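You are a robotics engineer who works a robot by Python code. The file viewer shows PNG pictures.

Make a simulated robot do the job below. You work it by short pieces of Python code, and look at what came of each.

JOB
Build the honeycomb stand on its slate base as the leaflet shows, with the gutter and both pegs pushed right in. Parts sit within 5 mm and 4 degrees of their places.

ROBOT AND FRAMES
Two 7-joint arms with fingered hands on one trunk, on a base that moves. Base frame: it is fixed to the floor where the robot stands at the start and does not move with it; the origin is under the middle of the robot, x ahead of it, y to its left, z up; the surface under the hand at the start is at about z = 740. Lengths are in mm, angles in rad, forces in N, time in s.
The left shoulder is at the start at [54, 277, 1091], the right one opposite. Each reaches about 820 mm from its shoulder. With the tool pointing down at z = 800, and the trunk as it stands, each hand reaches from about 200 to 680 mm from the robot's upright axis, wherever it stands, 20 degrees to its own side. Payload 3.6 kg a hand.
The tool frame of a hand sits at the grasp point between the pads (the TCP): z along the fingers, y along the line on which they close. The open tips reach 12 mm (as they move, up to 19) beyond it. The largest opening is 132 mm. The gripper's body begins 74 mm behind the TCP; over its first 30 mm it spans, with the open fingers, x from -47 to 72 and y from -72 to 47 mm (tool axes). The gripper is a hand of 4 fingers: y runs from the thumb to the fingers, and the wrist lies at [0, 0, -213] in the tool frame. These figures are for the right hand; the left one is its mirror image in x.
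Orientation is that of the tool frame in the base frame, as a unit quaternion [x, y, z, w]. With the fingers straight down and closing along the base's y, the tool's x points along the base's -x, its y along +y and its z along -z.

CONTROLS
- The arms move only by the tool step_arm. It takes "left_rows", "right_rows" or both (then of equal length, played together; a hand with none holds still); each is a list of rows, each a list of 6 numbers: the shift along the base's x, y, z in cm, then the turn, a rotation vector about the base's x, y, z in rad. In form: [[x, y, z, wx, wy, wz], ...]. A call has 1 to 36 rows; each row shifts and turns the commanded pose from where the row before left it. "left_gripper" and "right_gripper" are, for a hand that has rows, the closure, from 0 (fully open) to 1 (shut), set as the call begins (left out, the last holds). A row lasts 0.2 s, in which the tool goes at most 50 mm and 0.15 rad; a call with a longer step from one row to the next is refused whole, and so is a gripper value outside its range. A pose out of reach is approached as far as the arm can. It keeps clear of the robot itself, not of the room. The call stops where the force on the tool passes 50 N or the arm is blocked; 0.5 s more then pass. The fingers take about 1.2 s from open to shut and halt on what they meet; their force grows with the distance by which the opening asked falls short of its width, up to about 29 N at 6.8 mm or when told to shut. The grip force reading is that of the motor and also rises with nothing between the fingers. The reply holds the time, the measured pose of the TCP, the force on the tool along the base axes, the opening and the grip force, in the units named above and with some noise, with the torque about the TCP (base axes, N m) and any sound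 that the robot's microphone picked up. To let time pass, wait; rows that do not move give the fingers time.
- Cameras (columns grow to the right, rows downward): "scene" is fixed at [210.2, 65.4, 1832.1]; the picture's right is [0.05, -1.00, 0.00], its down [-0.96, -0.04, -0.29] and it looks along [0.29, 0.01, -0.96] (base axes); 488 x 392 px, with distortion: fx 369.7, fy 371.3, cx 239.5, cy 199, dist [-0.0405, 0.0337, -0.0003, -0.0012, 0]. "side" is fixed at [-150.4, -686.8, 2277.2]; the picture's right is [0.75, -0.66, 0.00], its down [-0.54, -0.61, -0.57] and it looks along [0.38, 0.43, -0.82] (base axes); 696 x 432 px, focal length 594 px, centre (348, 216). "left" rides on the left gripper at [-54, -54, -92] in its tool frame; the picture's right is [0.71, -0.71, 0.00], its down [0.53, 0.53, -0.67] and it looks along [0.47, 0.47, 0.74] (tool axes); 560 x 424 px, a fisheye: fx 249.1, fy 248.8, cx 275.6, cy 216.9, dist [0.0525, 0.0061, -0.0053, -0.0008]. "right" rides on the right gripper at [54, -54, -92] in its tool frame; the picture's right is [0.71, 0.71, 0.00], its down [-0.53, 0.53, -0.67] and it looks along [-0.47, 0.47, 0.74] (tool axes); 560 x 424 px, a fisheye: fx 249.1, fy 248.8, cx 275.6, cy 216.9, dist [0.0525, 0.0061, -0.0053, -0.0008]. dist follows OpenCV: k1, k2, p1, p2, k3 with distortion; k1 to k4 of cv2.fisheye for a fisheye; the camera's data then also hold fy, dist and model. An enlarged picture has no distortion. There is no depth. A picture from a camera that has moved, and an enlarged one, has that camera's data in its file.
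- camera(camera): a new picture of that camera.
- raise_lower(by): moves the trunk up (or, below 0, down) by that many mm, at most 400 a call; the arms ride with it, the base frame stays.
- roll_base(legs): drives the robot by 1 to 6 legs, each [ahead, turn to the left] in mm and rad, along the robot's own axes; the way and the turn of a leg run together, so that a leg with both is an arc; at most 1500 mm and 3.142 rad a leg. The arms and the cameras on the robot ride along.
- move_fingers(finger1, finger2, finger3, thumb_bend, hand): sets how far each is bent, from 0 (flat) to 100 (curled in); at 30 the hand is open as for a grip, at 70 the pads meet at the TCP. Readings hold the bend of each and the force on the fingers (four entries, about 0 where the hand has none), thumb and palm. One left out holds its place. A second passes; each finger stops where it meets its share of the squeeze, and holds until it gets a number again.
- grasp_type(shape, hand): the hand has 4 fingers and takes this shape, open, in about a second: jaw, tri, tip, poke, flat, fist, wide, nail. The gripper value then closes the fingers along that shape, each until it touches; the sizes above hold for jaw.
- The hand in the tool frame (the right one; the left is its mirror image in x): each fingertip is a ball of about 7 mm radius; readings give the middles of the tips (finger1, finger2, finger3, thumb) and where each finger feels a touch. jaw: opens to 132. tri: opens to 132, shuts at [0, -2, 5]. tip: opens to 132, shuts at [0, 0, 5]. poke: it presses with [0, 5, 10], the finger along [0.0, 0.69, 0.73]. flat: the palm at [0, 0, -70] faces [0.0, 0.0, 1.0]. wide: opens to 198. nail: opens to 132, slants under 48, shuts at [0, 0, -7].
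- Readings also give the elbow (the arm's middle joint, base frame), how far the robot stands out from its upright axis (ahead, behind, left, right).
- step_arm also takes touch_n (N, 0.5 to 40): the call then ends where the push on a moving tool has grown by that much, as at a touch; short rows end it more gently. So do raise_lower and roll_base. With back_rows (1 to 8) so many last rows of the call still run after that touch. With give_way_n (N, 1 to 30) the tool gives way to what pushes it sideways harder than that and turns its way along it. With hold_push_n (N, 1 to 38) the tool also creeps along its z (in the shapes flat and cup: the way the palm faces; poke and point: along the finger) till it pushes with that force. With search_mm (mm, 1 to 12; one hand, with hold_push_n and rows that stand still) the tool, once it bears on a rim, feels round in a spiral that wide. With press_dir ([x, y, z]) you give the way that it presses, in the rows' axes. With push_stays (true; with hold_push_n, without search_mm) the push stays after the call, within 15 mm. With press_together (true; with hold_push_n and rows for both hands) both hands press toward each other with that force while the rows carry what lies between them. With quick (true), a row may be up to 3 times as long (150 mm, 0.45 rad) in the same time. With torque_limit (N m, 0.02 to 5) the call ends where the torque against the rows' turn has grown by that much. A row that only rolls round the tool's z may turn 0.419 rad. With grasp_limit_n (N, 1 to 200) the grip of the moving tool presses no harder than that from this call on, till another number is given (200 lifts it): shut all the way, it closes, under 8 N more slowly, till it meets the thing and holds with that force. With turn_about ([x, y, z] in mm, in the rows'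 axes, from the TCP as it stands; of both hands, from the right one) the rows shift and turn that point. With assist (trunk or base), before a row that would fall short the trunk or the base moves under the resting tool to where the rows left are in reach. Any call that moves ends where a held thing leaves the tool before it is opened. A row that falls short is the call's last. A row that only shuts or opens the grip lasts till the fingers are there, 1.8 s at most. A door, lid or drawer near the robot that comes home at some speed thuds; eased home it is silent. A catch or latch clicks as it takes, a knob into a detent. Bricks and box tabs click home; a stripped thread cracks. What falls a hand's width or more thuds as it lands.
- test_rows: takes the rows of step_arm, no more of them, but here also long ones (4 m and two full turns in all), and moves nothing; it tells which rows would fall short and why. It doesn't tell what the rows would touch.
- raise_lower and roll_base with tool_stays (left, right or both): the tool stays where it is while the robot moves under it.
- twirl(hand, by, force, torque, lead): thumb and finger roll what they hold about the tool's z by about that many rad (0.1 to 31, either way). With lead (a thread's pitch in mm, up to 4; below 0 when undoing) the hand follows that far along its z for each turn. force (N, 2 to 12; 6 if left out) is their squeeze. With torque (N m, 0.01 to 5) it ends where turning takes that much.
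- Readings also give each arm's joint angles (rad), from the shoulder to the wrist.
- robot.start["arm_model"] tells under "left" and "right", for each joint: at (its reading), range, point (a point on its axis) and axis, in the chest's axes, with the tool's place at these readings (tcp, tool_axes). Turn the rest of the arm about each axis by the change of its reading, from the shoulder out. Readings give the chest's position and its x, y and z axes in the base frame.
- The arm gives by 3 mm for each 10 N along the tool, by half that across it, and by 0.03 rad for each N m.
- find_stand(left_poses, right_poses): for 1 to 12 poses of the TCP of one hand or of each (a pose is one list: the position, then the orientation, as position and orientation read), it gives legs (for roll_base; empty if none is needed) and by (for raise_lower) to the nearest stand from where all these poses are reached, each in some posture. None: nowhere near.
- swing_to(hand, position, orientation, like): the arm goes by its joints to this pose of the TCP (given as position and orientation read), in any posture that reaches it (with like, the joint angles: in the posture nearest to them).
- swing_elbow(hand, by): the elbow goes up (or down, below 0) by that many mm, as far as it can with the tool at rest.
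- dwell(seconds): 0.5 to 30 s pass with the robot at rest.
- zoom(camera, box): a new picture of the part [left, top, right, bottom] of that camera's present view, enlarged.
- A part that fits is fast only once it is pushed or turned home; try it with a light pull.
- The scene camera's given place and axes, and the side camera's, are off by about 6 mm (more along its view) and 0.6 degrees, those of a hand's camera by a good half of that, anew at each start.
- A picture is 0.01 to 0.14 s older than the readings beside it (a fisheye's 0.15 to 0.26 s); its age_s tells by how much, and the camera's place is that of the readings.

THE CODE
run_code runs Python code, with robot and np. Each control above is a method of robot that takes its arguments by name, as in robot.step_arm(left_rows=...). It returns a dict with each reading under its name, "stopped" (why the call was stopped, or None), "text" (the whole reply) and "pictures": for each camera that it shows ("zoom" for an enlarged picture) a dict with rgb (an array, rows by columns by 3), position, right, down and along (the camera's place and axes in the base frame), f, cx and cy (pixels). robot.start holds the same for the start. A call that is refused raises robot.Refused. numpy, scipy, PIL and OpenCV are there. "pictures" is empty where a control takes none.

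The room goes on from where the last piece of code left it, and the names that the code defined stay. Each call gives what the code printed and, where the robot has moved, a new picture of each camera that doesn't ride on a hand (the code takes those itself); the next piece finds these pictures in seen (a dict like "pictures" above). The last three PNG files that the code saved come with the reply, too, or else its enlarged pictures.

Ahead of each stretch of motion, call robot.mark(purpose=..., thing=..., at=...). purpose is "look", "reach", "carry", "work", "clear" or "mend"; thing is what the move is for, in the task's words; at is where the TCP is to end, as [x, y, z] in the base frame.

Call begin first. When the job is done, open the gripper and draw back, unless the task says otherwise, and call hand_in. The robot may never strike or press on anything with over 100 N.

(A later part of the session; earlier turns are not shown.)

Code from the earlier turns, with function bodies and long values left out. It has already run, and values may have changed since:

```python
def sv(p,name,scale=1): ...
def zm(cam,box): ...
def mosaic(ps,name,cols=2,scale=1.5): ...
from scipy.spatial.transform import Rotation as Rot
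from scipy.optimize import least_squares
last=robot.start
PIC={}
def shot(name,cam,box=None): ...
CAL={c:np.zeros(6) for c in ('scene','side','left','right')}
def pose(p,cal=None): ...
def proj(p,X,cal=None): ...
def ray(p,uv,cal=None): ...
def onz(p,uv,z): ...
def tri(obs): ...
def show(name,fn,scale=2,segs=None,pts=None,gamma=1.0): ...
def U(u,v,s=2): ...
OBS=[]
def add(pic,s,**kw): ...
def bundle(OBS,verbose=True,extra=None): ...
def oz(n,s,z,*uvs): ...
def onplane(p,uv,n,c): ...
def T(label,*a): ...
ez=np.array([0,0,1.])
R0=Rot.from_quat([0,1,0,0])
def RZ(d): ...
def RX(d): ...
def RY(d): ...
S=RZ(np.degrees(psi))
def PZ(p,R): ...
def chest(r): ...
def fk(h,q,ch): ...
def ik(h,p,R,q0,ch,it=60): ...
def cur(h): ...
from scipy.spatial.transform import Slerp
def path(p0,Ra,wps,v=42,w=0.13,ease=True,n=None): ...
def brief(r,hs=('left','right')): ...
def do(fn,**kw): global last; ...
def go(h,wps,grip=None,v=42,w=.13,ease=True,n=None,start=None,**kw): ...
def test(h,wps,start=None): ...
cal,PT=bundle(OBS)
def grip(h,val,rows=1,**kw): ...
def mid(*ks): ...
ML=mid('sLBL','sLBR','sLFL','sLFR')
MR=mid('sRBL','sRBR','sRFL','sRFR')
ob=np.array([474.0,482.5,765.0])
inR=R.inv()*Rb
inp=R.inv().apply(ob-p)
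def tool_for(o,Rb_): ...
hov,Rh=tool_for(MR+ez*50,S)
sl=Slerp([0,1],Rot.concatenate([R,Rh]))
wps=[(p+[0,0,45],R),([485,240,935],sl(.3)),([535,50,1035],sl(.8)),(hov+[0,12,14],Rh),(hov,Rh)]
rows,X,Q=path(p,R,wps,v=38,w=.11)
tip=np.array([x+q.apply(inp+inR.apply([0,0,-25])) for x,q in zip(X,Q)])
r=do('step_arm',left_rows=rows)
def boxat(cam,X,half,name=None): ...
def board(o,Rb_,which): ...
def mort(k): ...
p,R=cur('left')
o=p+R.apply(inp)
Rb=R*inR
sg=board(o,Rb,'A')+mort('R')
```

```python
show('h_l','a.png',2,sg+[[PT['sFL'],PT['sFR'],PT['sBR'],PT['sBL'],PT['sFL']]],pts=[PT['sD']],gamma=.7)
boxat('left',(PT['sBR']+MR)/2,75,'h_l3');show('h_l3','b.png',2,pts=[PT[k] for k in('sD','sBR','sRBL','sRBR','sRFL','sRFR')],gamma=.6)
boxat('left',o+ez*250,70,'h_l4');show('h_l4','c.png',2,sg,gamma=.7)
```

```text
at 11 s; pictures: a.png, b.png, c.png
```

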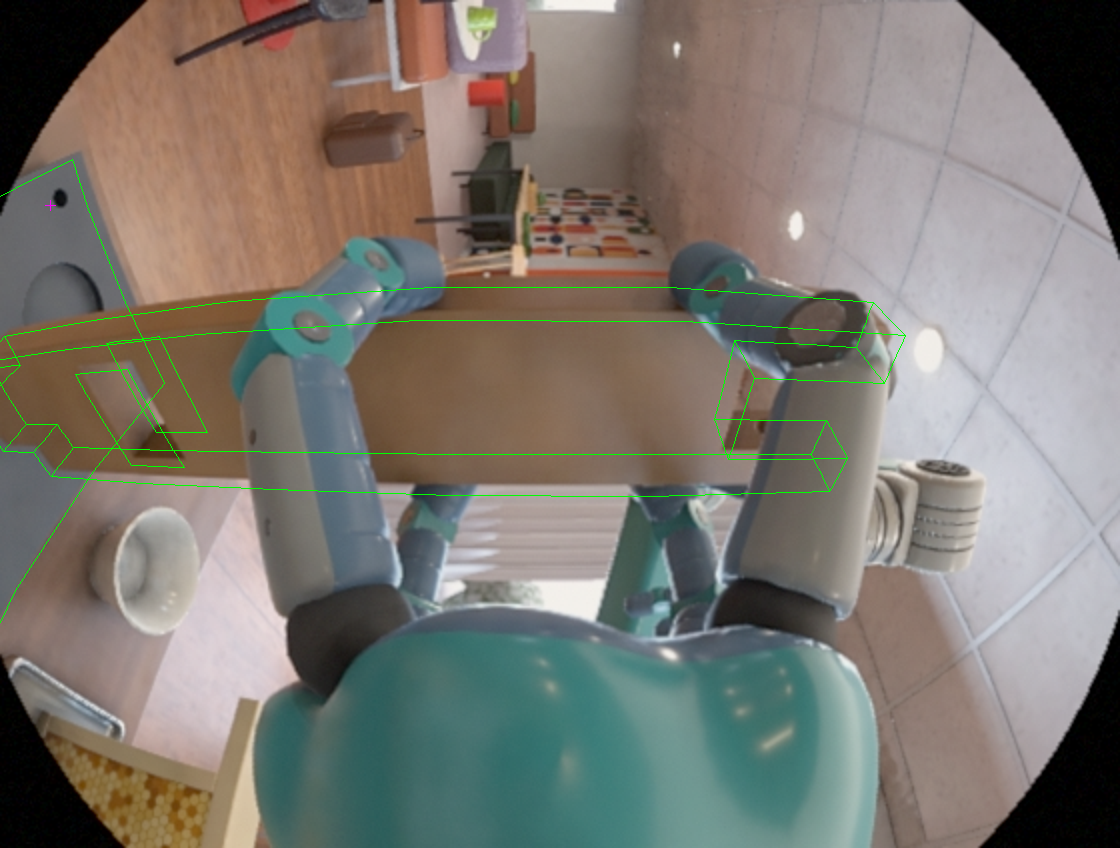

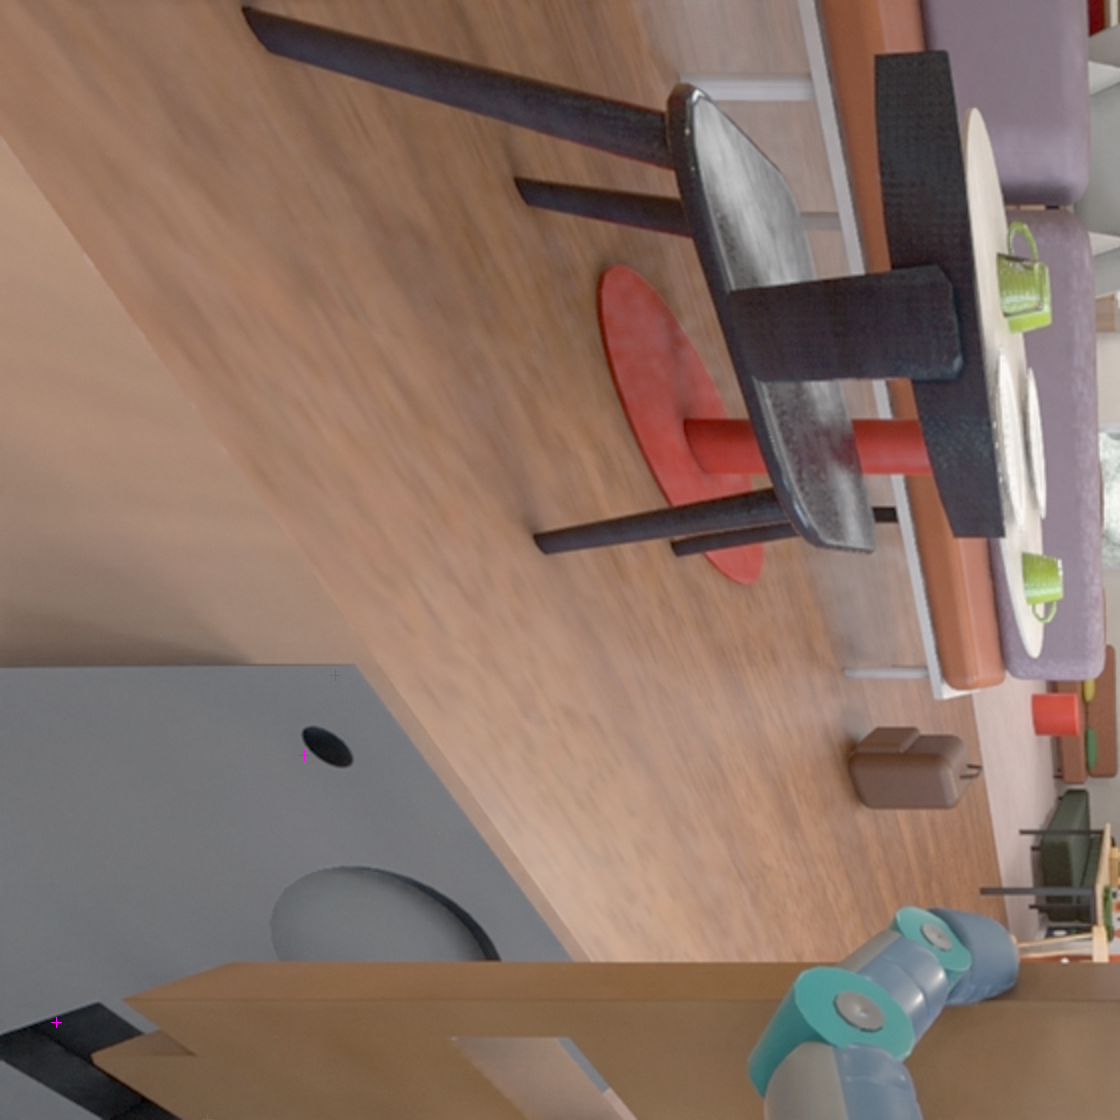

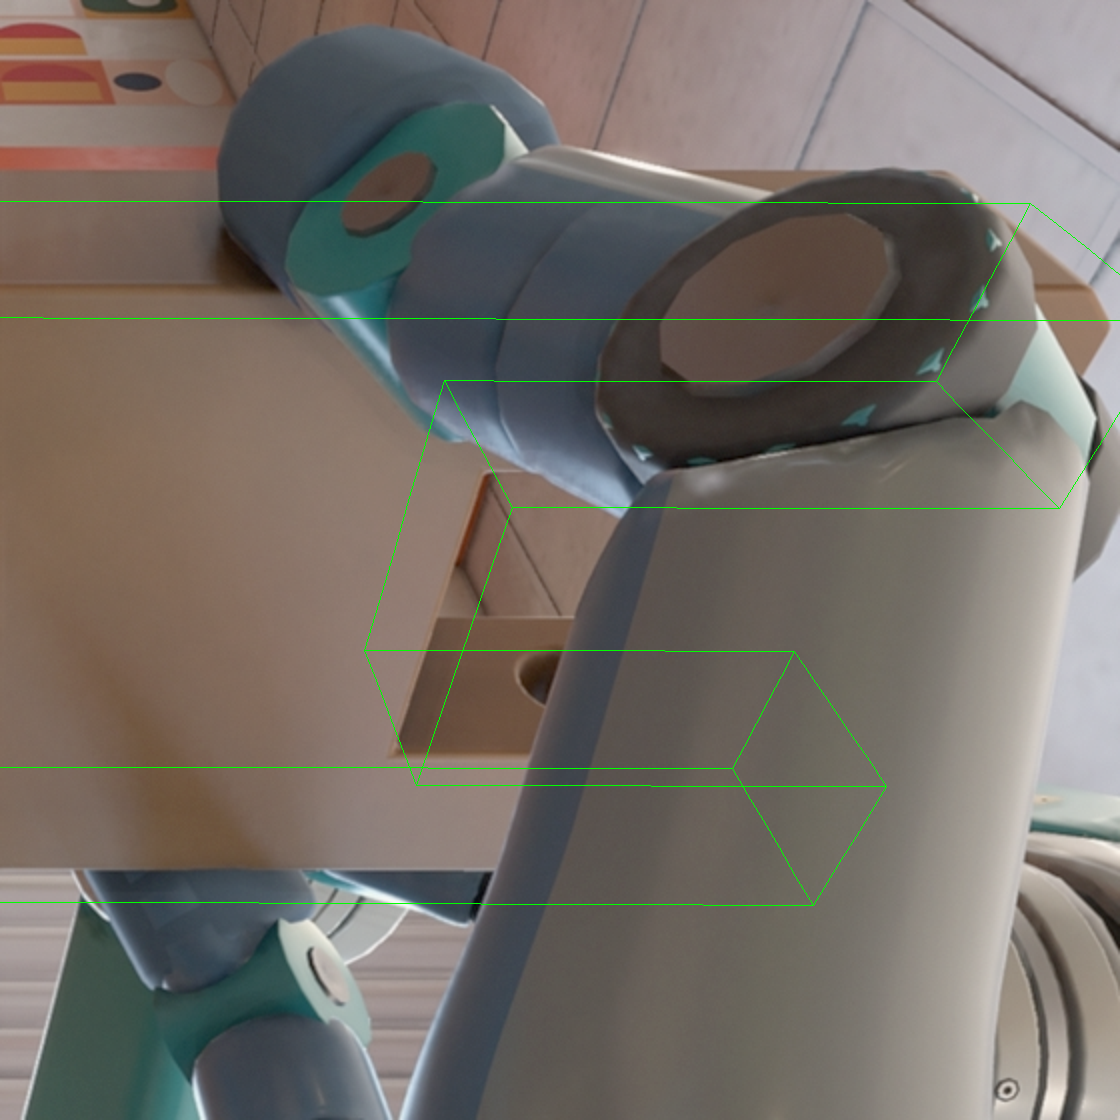

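```python
add('h_l3',2,sD=(327,746),sBR=(354,664),sRBR=(101,1003),hSfr=(236,962),hSfl=(122,999))
add('h_l2',2,hSnl=(376,729),hSfr=(108,340),hTnl=(294,669))
add('h_right',2,hSnl=(800,560),hSfr=(367,828),hSnr=(656,474),sRFR=(586,313),sRFL=(724,398),sRBR=(441,501))
add('h_scene',2.5,hSnl=(594,676),hSnr=(743,658),hTnl=(581,571),sRFL=(519,684),sRBL=(474,448))
add('h_side',2,hSnl=(493,448))
add('h_sc2',2,hNfl=(316,382));add('h_l4',2,hNfl=(484,472))
add('l2',2,uBn=(806,100),uBw1=(133,169),uBw2=(66,192),sFL=(1005,447),bFL=(961,394))
OBS[:]=[o_ for o_ in OBS if not(o_[0]=='sFL' and o_[1]=='l_rk')]
def stkey(p): return (p['cam'],)+tuple(np.round(p['position'],0))
ST={}
def pose(p,cal=None,st=None):
    d=(cal or CAL)[p['cam']]
    if '_R0' not in p:
        R0=np.array([p['right'],p['down'],p['along']],float).T
        u,s,vt=np.linalg.svd(R0);p['_R0']=u@vt
    R0=p['_R0'];e=(ST if st is None else st).get(stkey(p))
    if e is not None: d=d[:6]+e
    return R0@Rot.from_rotvec(d[:3]).as_matrix(), np.array(p['position'],float)+R0@d[3:6]
def bundle(OBS,sig_t=0.5,sig_r=0.0015,verbose=1,extra=None):
    names=sorted({o[0] for o in OBS if sum(1 for q in OBS if q[0]==o[0])>1 or o[0][0] in 'su'})
    X0={}
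    for n in names:
        ob=[(o[1],o[2]) for o in OBS if o[0]==n and 'dist' not in PIC[o[1]]]
        X0[n]=PT[n] if n in PT else (tri(ob)[0] if len({stkey(PIC[o[0]]) for o in ob})>1 else onz(PIC[ob[0][0]],ob[0][1],770))
    cams=list(CAL);sts=sorted({stkey(PIC[o[1]]) for o in OBS if PIC[o[1]]['cam'] in('left','right')})
    sc=np.array([.01]*3+[1]*3);n0=24+6*len(sts)
    pics=sorted({o[1] for o in OBS});grp={pc:([names.index(o[0]) for o in OBS if o[1]==pc and o[0] in names],np.array([o[2] for o in OBS if o[1]==pc and o[0] in names])) for pc in pics}
    def unpack(x):
        cal={c:x[6*i:6*i+6]*sc for i,c in enumerate(cams)}
        ST.clear();ST.update({s:x[24+6*i:30+6*i]*sc for i,s in enumerate(sts)})
        return cal,x[n0:].reshape(-1,3)
    def res(x):
        cal,P=unpack(x);r=[]
        for pc,(ix,uv) in grp.items():
            if len(ix): r.append(((proj(PIC[pc],P[ix],cal)-uv)/np.clip(PIC[pc]['f']/ (2500 if PIC[pc]['cam'] in('scene','side') else 1000),.5,3)).ravel())
        for c in cams:
            k=1 if c in('scene','side') else .55
            r+=[cal[c][:3]/(0.007*k),cal[c][3:]/(np.array([4,4,9])*k)]
        for s in sts: r+=[ST[s][:3]/sig_r,ST[s][3:]/sig_t]
        for g in 'su':
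            zs=np.array([P[i,2] for i,n in enumerate(names) if n[0]==g])
            if len(zs): r.append((zs-zs.mean())/0.1)
        if extra: r.append(np.array(extra(cal,dict(zip(names,P)))))
        return np.concatenate(r)
    x0=np.r_[np.concatenate([CAL[c]/sc for c in cams]),np.zeros(6*len(sts)),np.concatenate([X0[n] for n in names])]
    s=least_squares(res,x0,loss='soft_l1',f_scale=2)
    cal,P=unpack(s.x);P=dict(zip(names,P));print('cost',s.cost)
    if verbose:
        for c in cams: print(c,np.degrees(cal[c][:3]),cal[c][3:])
        for k in sts: print(k,np.degrees(ST[k][:3]),ST[k][3:])
        for n in names:
            e=[(o[1],(proj(PIC[o[1]],P[n],cal)[0]-o[2]).round(1).tolist()) for o in OBS if o[0]==n]
            e=[a for a in e if np.hypot(*a[1])>1.2]
            if verbose>1 or e: print(n,P[n].round(1),e)
    return cal,P
cal,P2=bundle(OBS,verbose=2)
```

```text
cost 52.72967416401664
scene [-0.143  0.173  0.489] [ 5.872 -4.226  2.018]
side [ 0.238  0.092 -0.265] [ 0.977  1.527 -1.031]
left [-0.214  0.038 -0.008] [-1.193  1.578 -5.602]
right [ 0.169  0.029 -0.256] [-1.115  0.244 -3.838]
('left', np.float64(469.0), np.float64(154.0), np.float64(1151.0)) [ 0.042 -0.075  0.01 ] [-0.055  0.004 -0.404]
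('left', np.float64(548.0), np.float64(280.0), np.float64(863.0)) [-0.028  0.026 -0.029] [-0.056  0.589 -0.407]
('left', np.float64(549.0), np.float64(285.0), np.float64(938.0)) [ 0.031  0.041 -0.012] [-0.038 -0.994  1.13 ]
('left', np.float64(630.0), np.float64(-32.0), np.float64(1021.0)) [-0.08   0.008  0.031] [ 0.09   0.28  -0.047]
('right', np.float64(366.0), np.float64(-294.0), np.float64(1177.0)) [ 0.026 -0.001 -0.002] [-0.004 -0.122  0.016]
('right', np.float64(366.0), np.float64(-293.0), np.float64(1176.0)) [-0.002  0.005 -0.033] [-0.052  0.135 -0.052]
bFL [455.8 121.8 741.4] []
fBR [ 424.1 -116.4  884.1] []
fFR [ 398.7 -119.8  884.9] []
gTf [405.7 204.4 770.3] []
gTn [370.3 204.5 770.4] []
hNfl [ 583.3 -129.  1066.2] []
hSfr [ 599.4 -145.5  819.4] [('h_l3', [-3.0, 0.1])]
hSnl [ 541.8 -136.8  819.5] [('h_scene', [1.0, -0.7])]
hSnr [ 544.4 -154.1  819.8] []
hTnl [ 554.5 -135.1  819.3] []
sBL [603.2 144.3 771.6] []
sBR [ 664.5 -249.3  771.6] []
sD [ 642.5 -228.1  771.6] []
sFL [455.9 120.9 771.6] []
sFR [ 516.5 -272.3  771.6] []
sLBL [555.5  96.2 771.6] []
sLBR [558.4  78.  771.7] []
sLFL [515.9  89.8 771.6] []
sLFR [518.7  71.8 771.7] []
sRBL [ 586.2 -131.5  771.6] []
sRBR [ 588.5 -150.   771.7] []
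sRFL [ 555.8 -136.6  771.6] []
sRFR [ 559.1 -154.5  771.6] [('h_right', [-0.2, 1.2])]
uAf [486.4 235.5 774. ] []
uAn [459.6 235.6 774. ] []
uAsf [501.8 482.5 774. ] []
uAsn [446.1 483.2 774. ] [('sd_t', [-1.1, -1.7])]
uAtf [488.8 483.3 774. ] [('sd_t', [-1.2, -0.2])]
uAtn [458.9 483.3 774. ] []
uAw3 [492.8 425.1 774. ] []
uAw4 [492.4 400.  774. ] [('sd_t', [1.0, 0.8])]
uBf [574.3 235.2 774. ] []
uBn [547.2 235.2 774. ] []
uBsf [589.7 482.3 774. ] []
uBsn [534.2 482.5 774. ] []
uBtf [581.6 482.8 774. ] []
uBtn [542.1 482.5 774. ] []
uBw1 [542.2 371.5 774. ] []
uBw2 [542.5 396.7 773.9] [('sd_t', [-1.2, -0.3])]
uBw3 [581.1 396.7 774. ] [('l_rk', [-0.9, 0.9])]
uBw4 [580.9 371.3 774. ] [('l_rk', [0.2, -1.3])]
at 11 s; pictures: none, as the robot has not moved
```

```python
CAL.update(cal);PT=P2
ML=mid('sLBL','sLBR','sLFL','sLFR');MR=mid('sRBL','sRBR','sRFL','sRFR');d=ML-MR;psi=np.arctan2(-d[0],d[1]);print(ML,MR,np.degrees(psi),np.linalg.norm(d))
ex=np.array([np.cos(psi),np.sin(psi),0]); ey=np.array([-np.sin(psi),np.cos(psi),0]);S=RZ(np.degrees(psi))
def board(o,Rb_,which):
    tw,w0=(14.9,57.8) if which=='A' else (19.8,85.9);hw=27.8
    o2=[(-tw,-25),(tw,-25),(tw,0),(hw,0),(hw,285),(13.5,285),(13.5,247.3),(-13.5,247.3),(-13.5,285),(-hw,285),(-hw,0),(-tw,0),(-tw,-25)]
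    win=[(-19.3,w0),(19.3,w0),(19.3,w0+25.2),(-19.3,w0+25.2),(-19.3,w0)]
    segs=[[(a,y,b) for a,b in l] for l in (o2,win) for y in(-8.7,8.7)]
    segs+=[[(a,-8.7,b),(a,8.7,b)] for a,b in o2]
    return [np.asarray(o)+Rb_.apply(s) for s in segs]
def kabsch(A,B):
    A=np.array(A,float);B=np.array(B,float);R,_=Rot.align_vectors(B-B.mean(0),A-A.mean(0));o=B.mean(0)-R.apply(A.mean(0));print('fit',np.linalg.norm(o+R.apply(A)-B,axis=1));return o,R
o,Rb=kabsch([(-27.8,8.7,0),(-27.8,-8.7,0),(27.8,-8.7,0),(13.5,8.7,247.3),(-14.9,8.7,0)],[PT[k] for k in('hSnl','hSnr','hSfr','hNfl','hTnl')])
print(o,(S.inv()*Rb).as_rotvec(degrees=True))
def campose(p):
    # tool pose from a hand picture's data (less noisy than the reading)
    R0_=np.array([p['right'],p['down'],p['along']],float).T
    return np.array(p['position'],float),Rot.from_matrix(R0_)
p,R=cur('left');inR=R.inv()*Rb; inp=R.inv().apply(o-p);print(inp)
tp,tR=tool_for(MR+ez*28,S)
r=go('left',[(tp,tR)],v=10)
p,R=cur('left');o=p+R.apply(inp);Rb=R*inR;print(S.inv().apply(o+Rb.apply([0,0,-25])-MR),(S.inv()*Rb).as_rotvec(degrees=True))
for c,h in(('right',24),('left',45),('scene',16)): boxat(c,MR+ez*8,h,'h_'+c+'b')
sg=board(o,Rb,'A')+mort('R')
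show('h_rightb','a.png',2,sg,gamma=.7);show('h_leftb','b.png',2,sg,gamma=.7);show('h_sceneb','c.png',2.5,sg,gamma=.7)
```

```text
[537.133  83.924 771.648] [ 572.394 -143.13   771.63 ] 8.827385968809462 229.77564135189985
fit [0.142 0.254 0.103 0.307 0.217]
[ 570.56  -141.234  819.36 ] [-0.333  0.236  0.014]
[-144.776  141.521    7.138]
t 11.9 stopped None
left [567.1, -137.7, 1001.1] [ 0.32  -0.631  0.672  0.219] F [0.1, 0.2, -1.3] T [0.02, -0.02, 0.0] w 74.8 g 28.9
   q [1.154, 0.257, -0.744, 1.183, -1.028, 0.572, -0.344] elbow [336.4, 280.3, 953.4]
[-1.974 -0.867  2.023] [-0.26   0.199 -0.022]
at 12 s; pictures: scene, side, a.png, b.png, c.png
```

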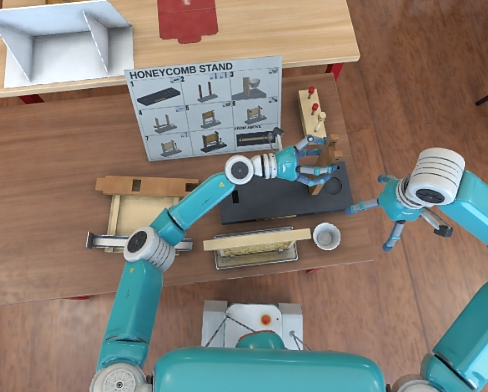

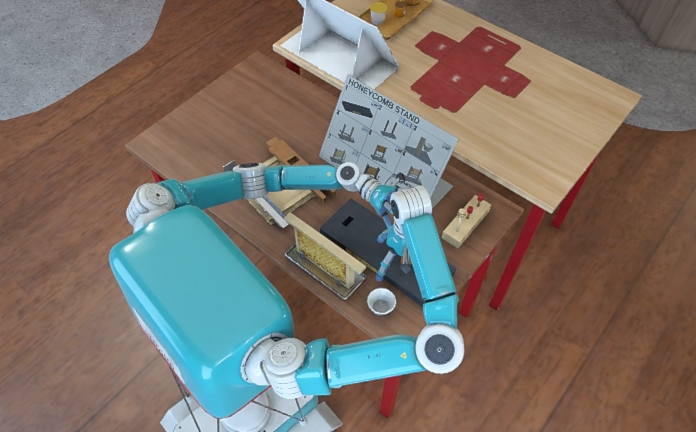

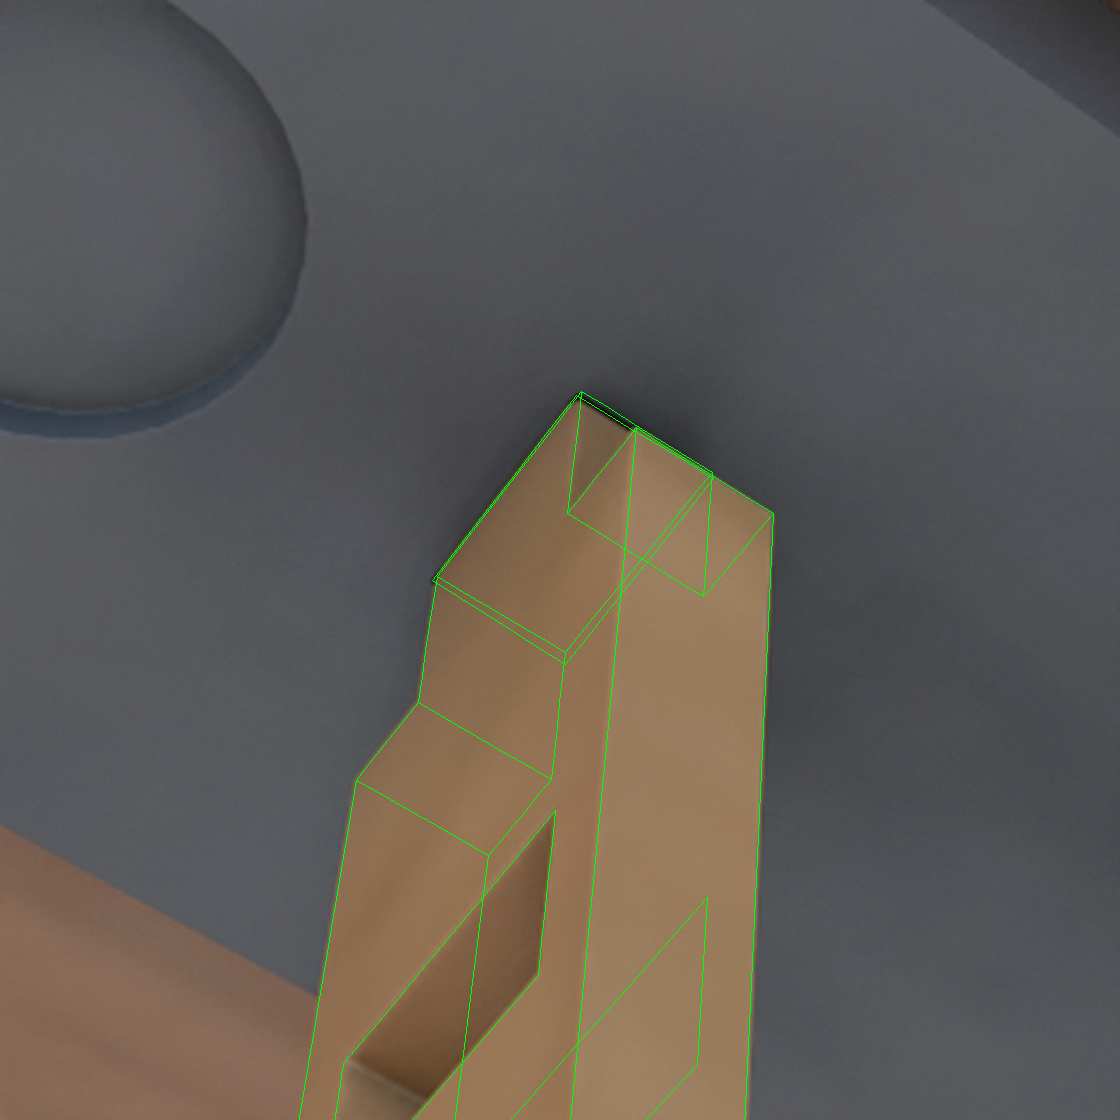

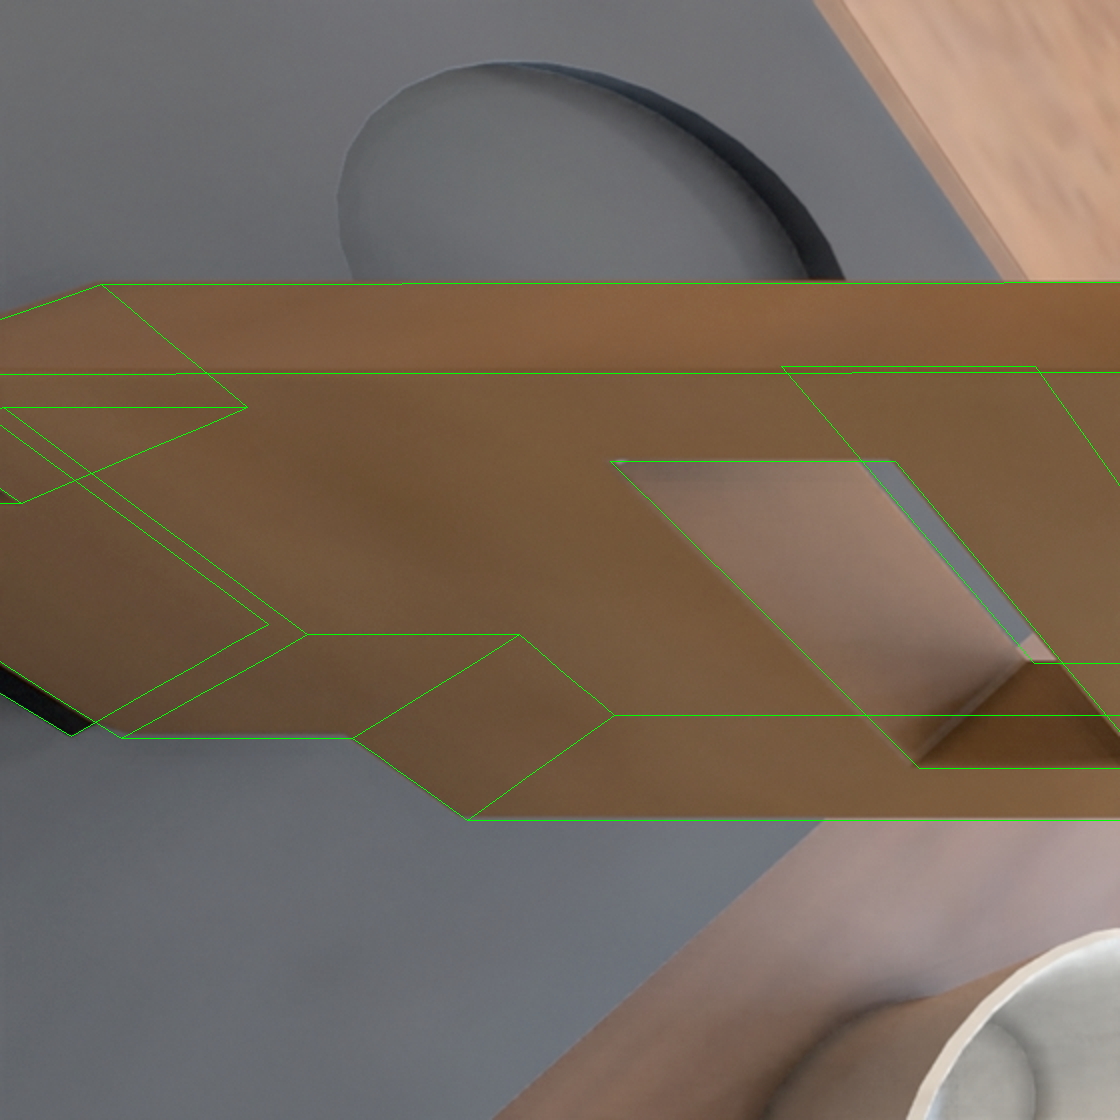

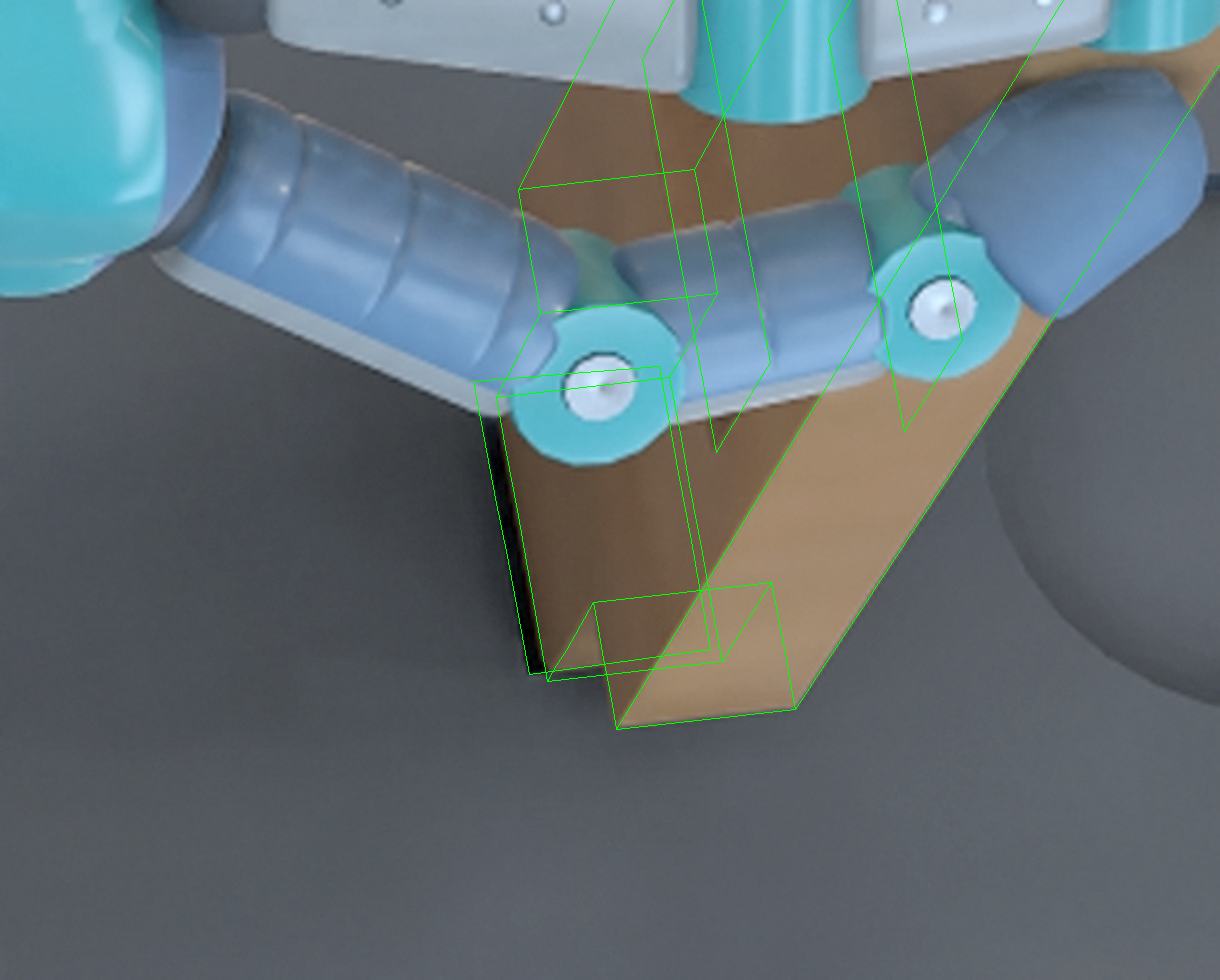

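```python
def rel(h,rows,grip=None,**kw):
    rows=[list(np.r_[np.asarray(a[:3],float)/10,a[3:] if len(a)>3 else [0,0,0]]) for a in rows]
    a={h+'_rows':[[float(x) for x in r_] for r_ in rows]}
    if grip is not None:a[h+'_gripper']=grip
    r=do('step_arm',**a,**kw);brief(r,(h,));return r
def tenon(M):
    p,R=cur('left');o=p+R.apply(inp);Rb=R*inR;e=S.inv().apply(o+Rb.apply([0,0,-25])-M);print('tenon',e,(S.inv()*Rb).as_rotvec(degrees=True));return e
robot.mark(purpose='work',thing='right upright into its mortise',at=(tp-ez*28).round(1).tolist())
r=rel('left',[ex*2.0+ey*0.8,-ez*2,-ez*3,-ez*4],touch_n=5);tenon(MR);print(r['text'][:300])
```

```text
t 13.2 stopped None
left [569.9, -137.3, 992.7] [ 0.32  -0.631  0.671  0.221] F [0.5, 0.8, -1.6] T [-0.01, 0.03, -0.01] w 74.8 g 29.3
   q [1.141, 0.244, -0.735, 1.162, -1.021, 0.586, -0.375] elbow [336.0, 276.3, 948.0]
tenon [ 0.12  -0.802 -6.387] [-0.233  0.379 -0.201]
time: 13.2
left_position: [569.9, -137.3, 992.7]
left_orientation: [0.32, -0.631, 0.671, 0.221]
left_wrist_force: [0.5, 0.8, -1.6]
left_wrist_torque: [-0.01, 0.03, -0.01]
left_gripper_width: 74.8
left_finger_force: 29.3
left_shape: jaw
left_bend: [47.0, 48.0, 49.0, 46.0]
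left_finger forces: [31.2, 3
at 13 s; pictures: scene, side
```

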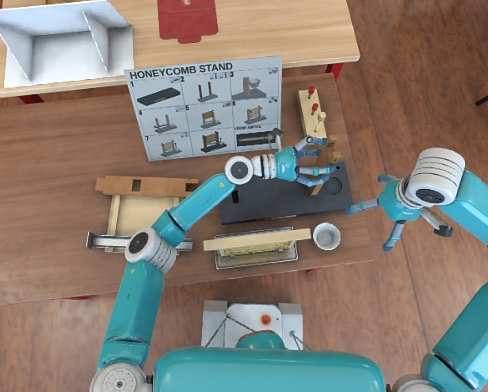

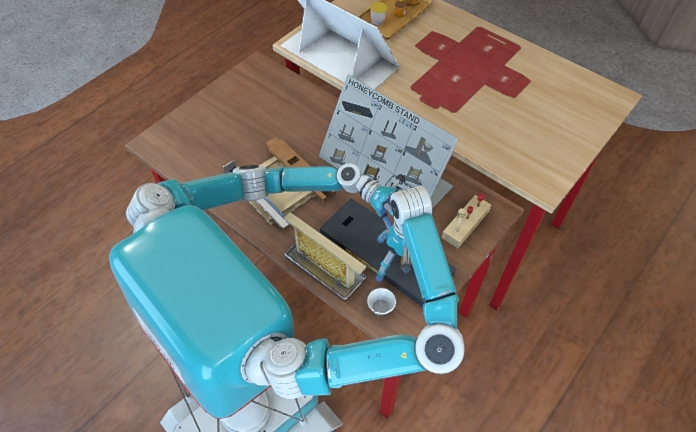

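```python
r=rel('left',[-ez*5+ey*.4,-ez*5,-ez*4,-ez*3,-ez*2,-ez*2,-ez*2],touch_n=14);tenon(MR);print(r['text'][:200])
p,R=cur('left');o=p+R.apply(inp);Rb=R*inR
for c,h in(('right',24),('scene',16)): boxat(c,MR+ez*8,h,'h_'+c+'c')
sg=board(MR,S,'A')
show('h_rightc','a.png',2,sg,gamma=.7);show('h_scenec','c.png',2.5,sg,gamma=.7)
```

```text
t 15.1 stopped None
left [569.8, -138.7, 973.9] [ 0.319 -0.631  0.672  0.219] F [-1.4, -0.4, 8.1] T [-0.03, 0.15, -0.03] w 74.7 g 29.3
   q [1.11, 0.22, -0.723, 1.131, -1.014, 0.604, -0.436] elbow [329.3, 271.6, 940.5]
tenon [  0.818  -2.419 -25.169] [-0.297  0.127 -0.095]
time: 15.1
left_position: [569.8, -138.7, 973.9]
left_orientation: [0.319, -0.631, 0.672, 0.219]
left_wrist_force: [-1.4, -0.4, 8.1]
left_wrist_torque: [-0.03, 0.15, -0.03]
left_gripper_width: 74.7
le
at 15 s; pictures: scene, side, a.png, c.png
```

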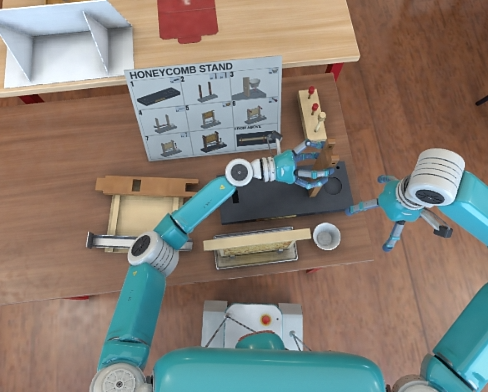

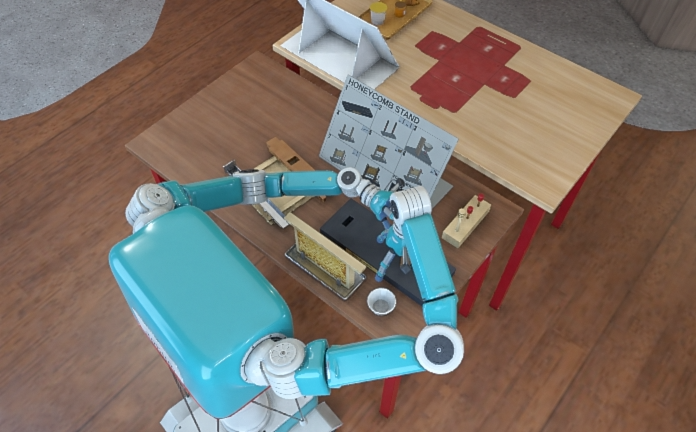

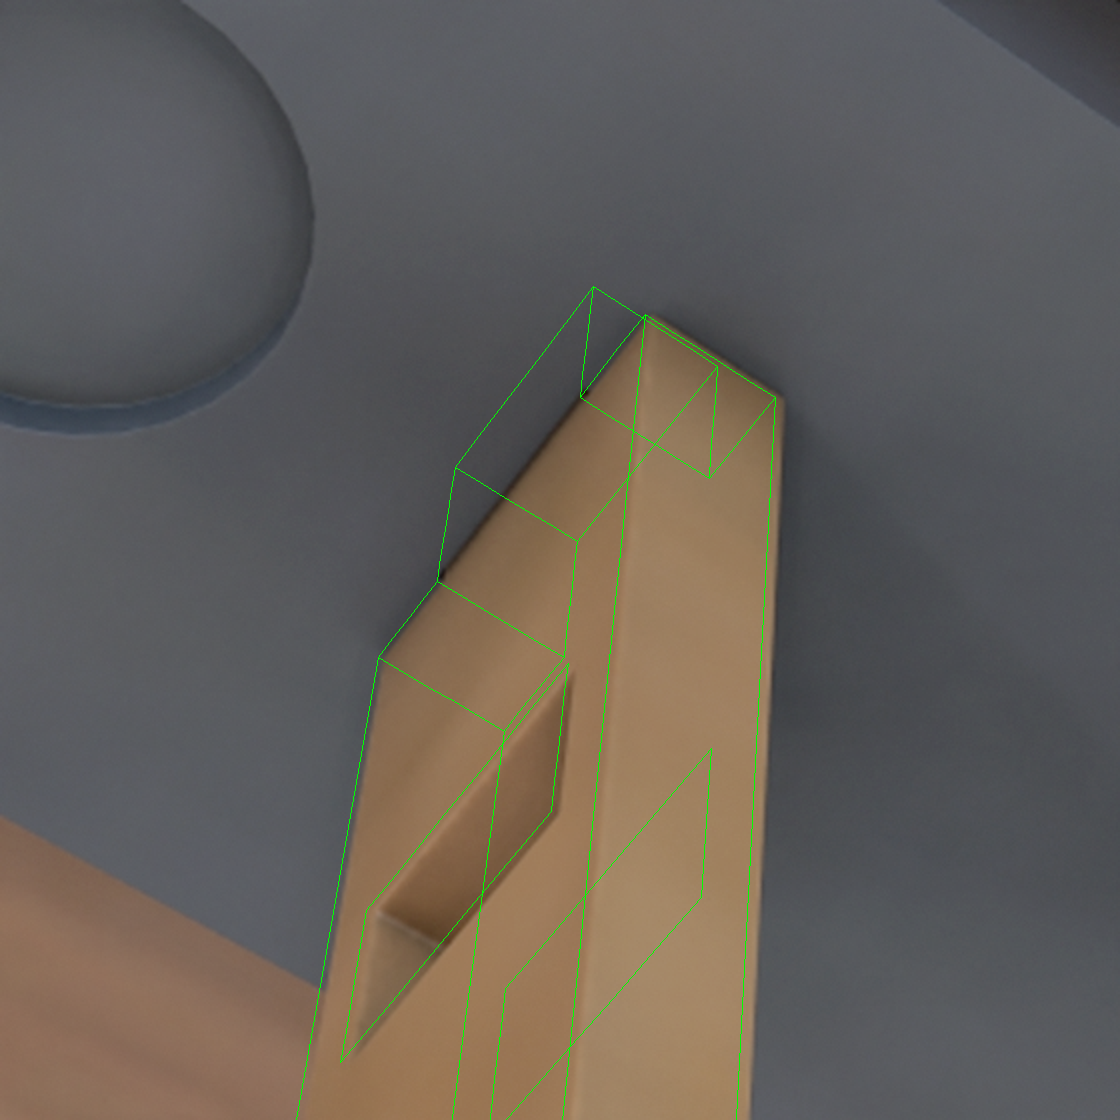

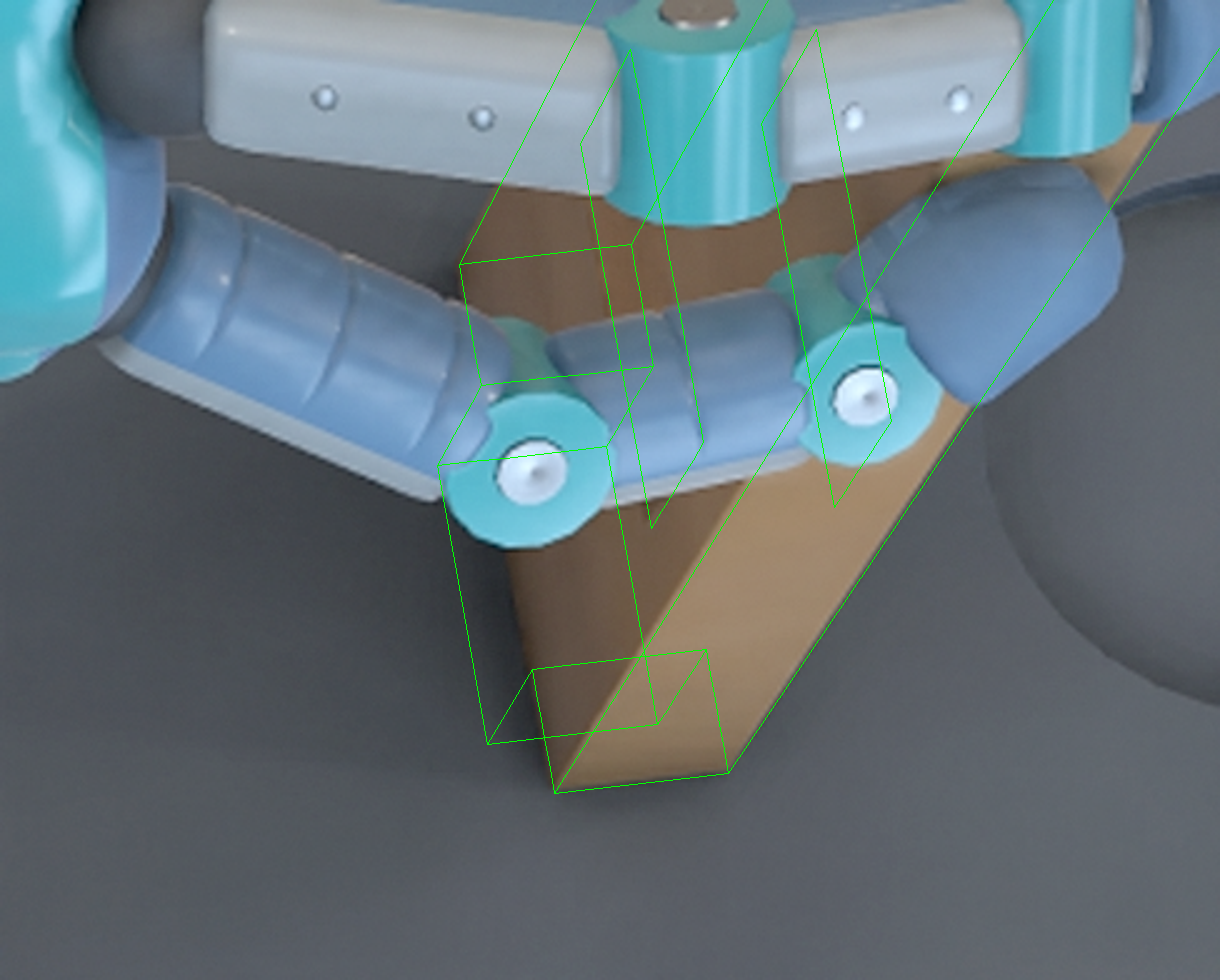

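```python
robot.mark(purpose='clear',thing='right upright',at=(cur('left')[0]+ey*60).round(1).tolist())
r=grip('left',0.17)
p,R=cur('left');RgB=RZ(45-0.27)*R0
sl=Slerp([0,1],Rot.concatenate([R,RgB]))
robot.mark(purpose='reach',thing='left upright (wide tenon)',at=[561,281,770])
r=go('left',[(p+ey*50+ez*3,R),([548,90,965],sl(.4)),([561,265,870],RgB),([561,281,830],RgB)],v=42,w=.12)
shot('l3','left',[140,40,420,290])
Rb0=RZ(-0.27)*Rot.from_matrix(np.array([[1,0,0],[0,0,1],[0,-1,0]]).T); obB=np.array([561.9,482.4,765.3])
show('l3','a.png',2,board(obB,Rb0,'B'))
boxat('scene',MR+ez*150,50,'s');show('s','b.png',2.5,board(MR,S,'A'))
```

```text
t 18.5 stopped None
left [569.0, -138.5, 973.7] [ 0.32  -0.631  0.672  0.219] F [0.7, 0.3, -0.1] T [-0.02, 0.01, -0.01] w 111.4 g 0.1
   q [1.11, 0.22, -0.723, 1.133, -1.014, 0.604, -0.436] elbow [329.3, 271.6, 940.5]
  tips [[-62.1, 0.1, 4.8], [0.3, 62.2, 5.9], [61.5, -0.1, 4.7], [-0.5, -61.9, 5.9]] [37.0, 36.0, 37.0, 36.0] [0.1, 0.0, 0.0, 0.0, 0.0, 0.1]
t 22.3 stopped None
left [560.3, 282.7, 822.6] [-0.381  0.925  0.003  0.   ] F [0.1, -0.4, 0.2] T [-0.01, 0.01, 0.02] w 111.4 g 0.0
   q [1.393, 0.918, -1.328, 1.328, -1.557, 1.436, -0.099] elbow [323.2, 440.1, 1080.8]
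at 22 s; pictures: scene, side, a.png, b.png
```

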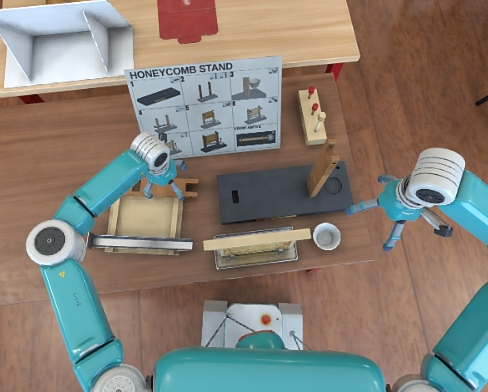

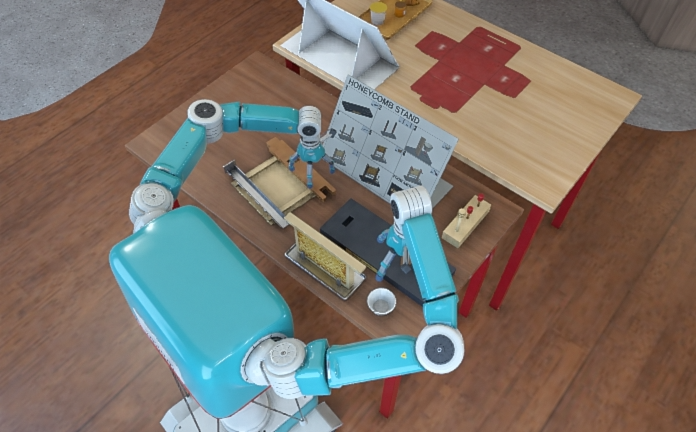

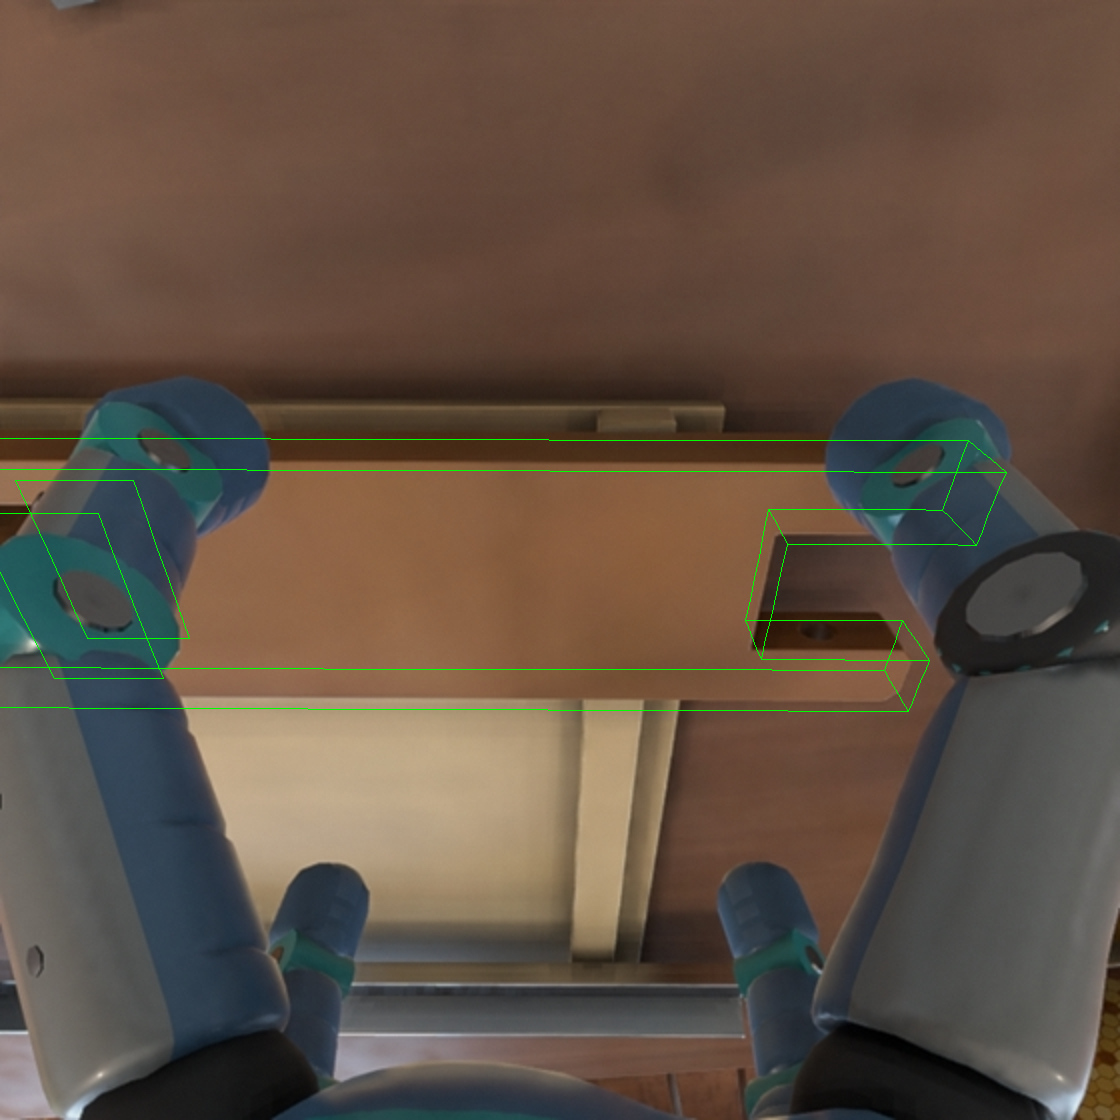

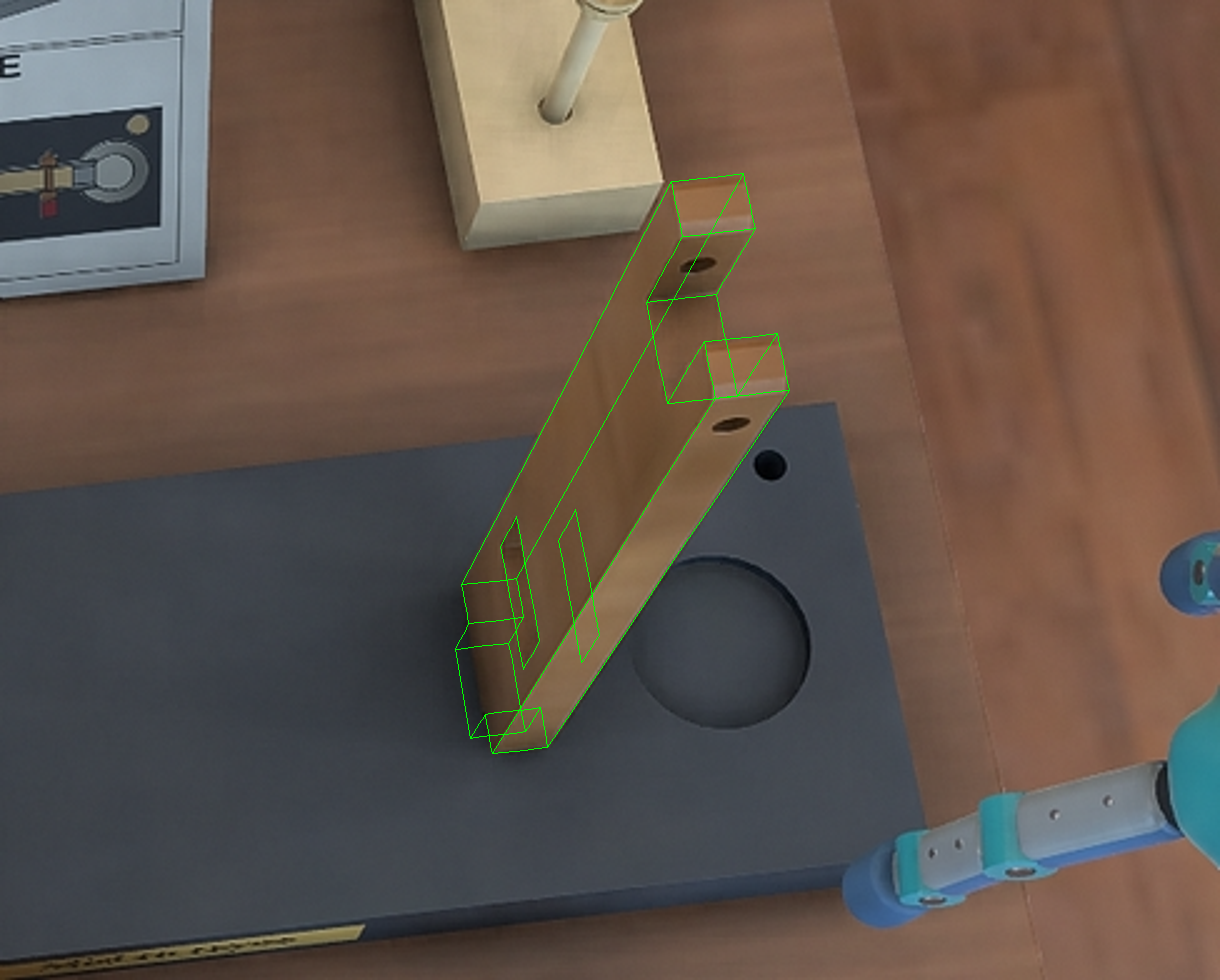

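```python
old=PIC['l3']['position'];shot('l3b','left',[140,40,420,290]);print(old,PIC['l3b']['position'],PIC['l3']['age_s'],PIC['l3b']['age_s'])
show('l3b','a.png',2,board(obB,Rb0,'B'))
shot('l3c','left');show('l3c','b.png',2,board(obB,Rb0,'B')+mort('L')+[[PT['sFL'],PT['sBL']]])
boxat('scene',obB+[0,-120,0],45,'s');show('s','c.png',2.5,board(obB,Rb0,'B'))
print(last['chest position'],last['chest axes']);print(fk('left',last['left_joint angles'],chest(last))[0])
```

```text
[638.1 282.6 914.7] [638.1 282.6 914.7] 0.232 0.232
[14.0, 0.3, 1072.0] [[0.998, -0.0001, -0.0637], [0.0001, 1.0, -0.0001], [0.0637, 0.0001, 0.998]]
[559.588 283.148 824.756]
at 22 s; pictures: a.png, b.png, c.png
```

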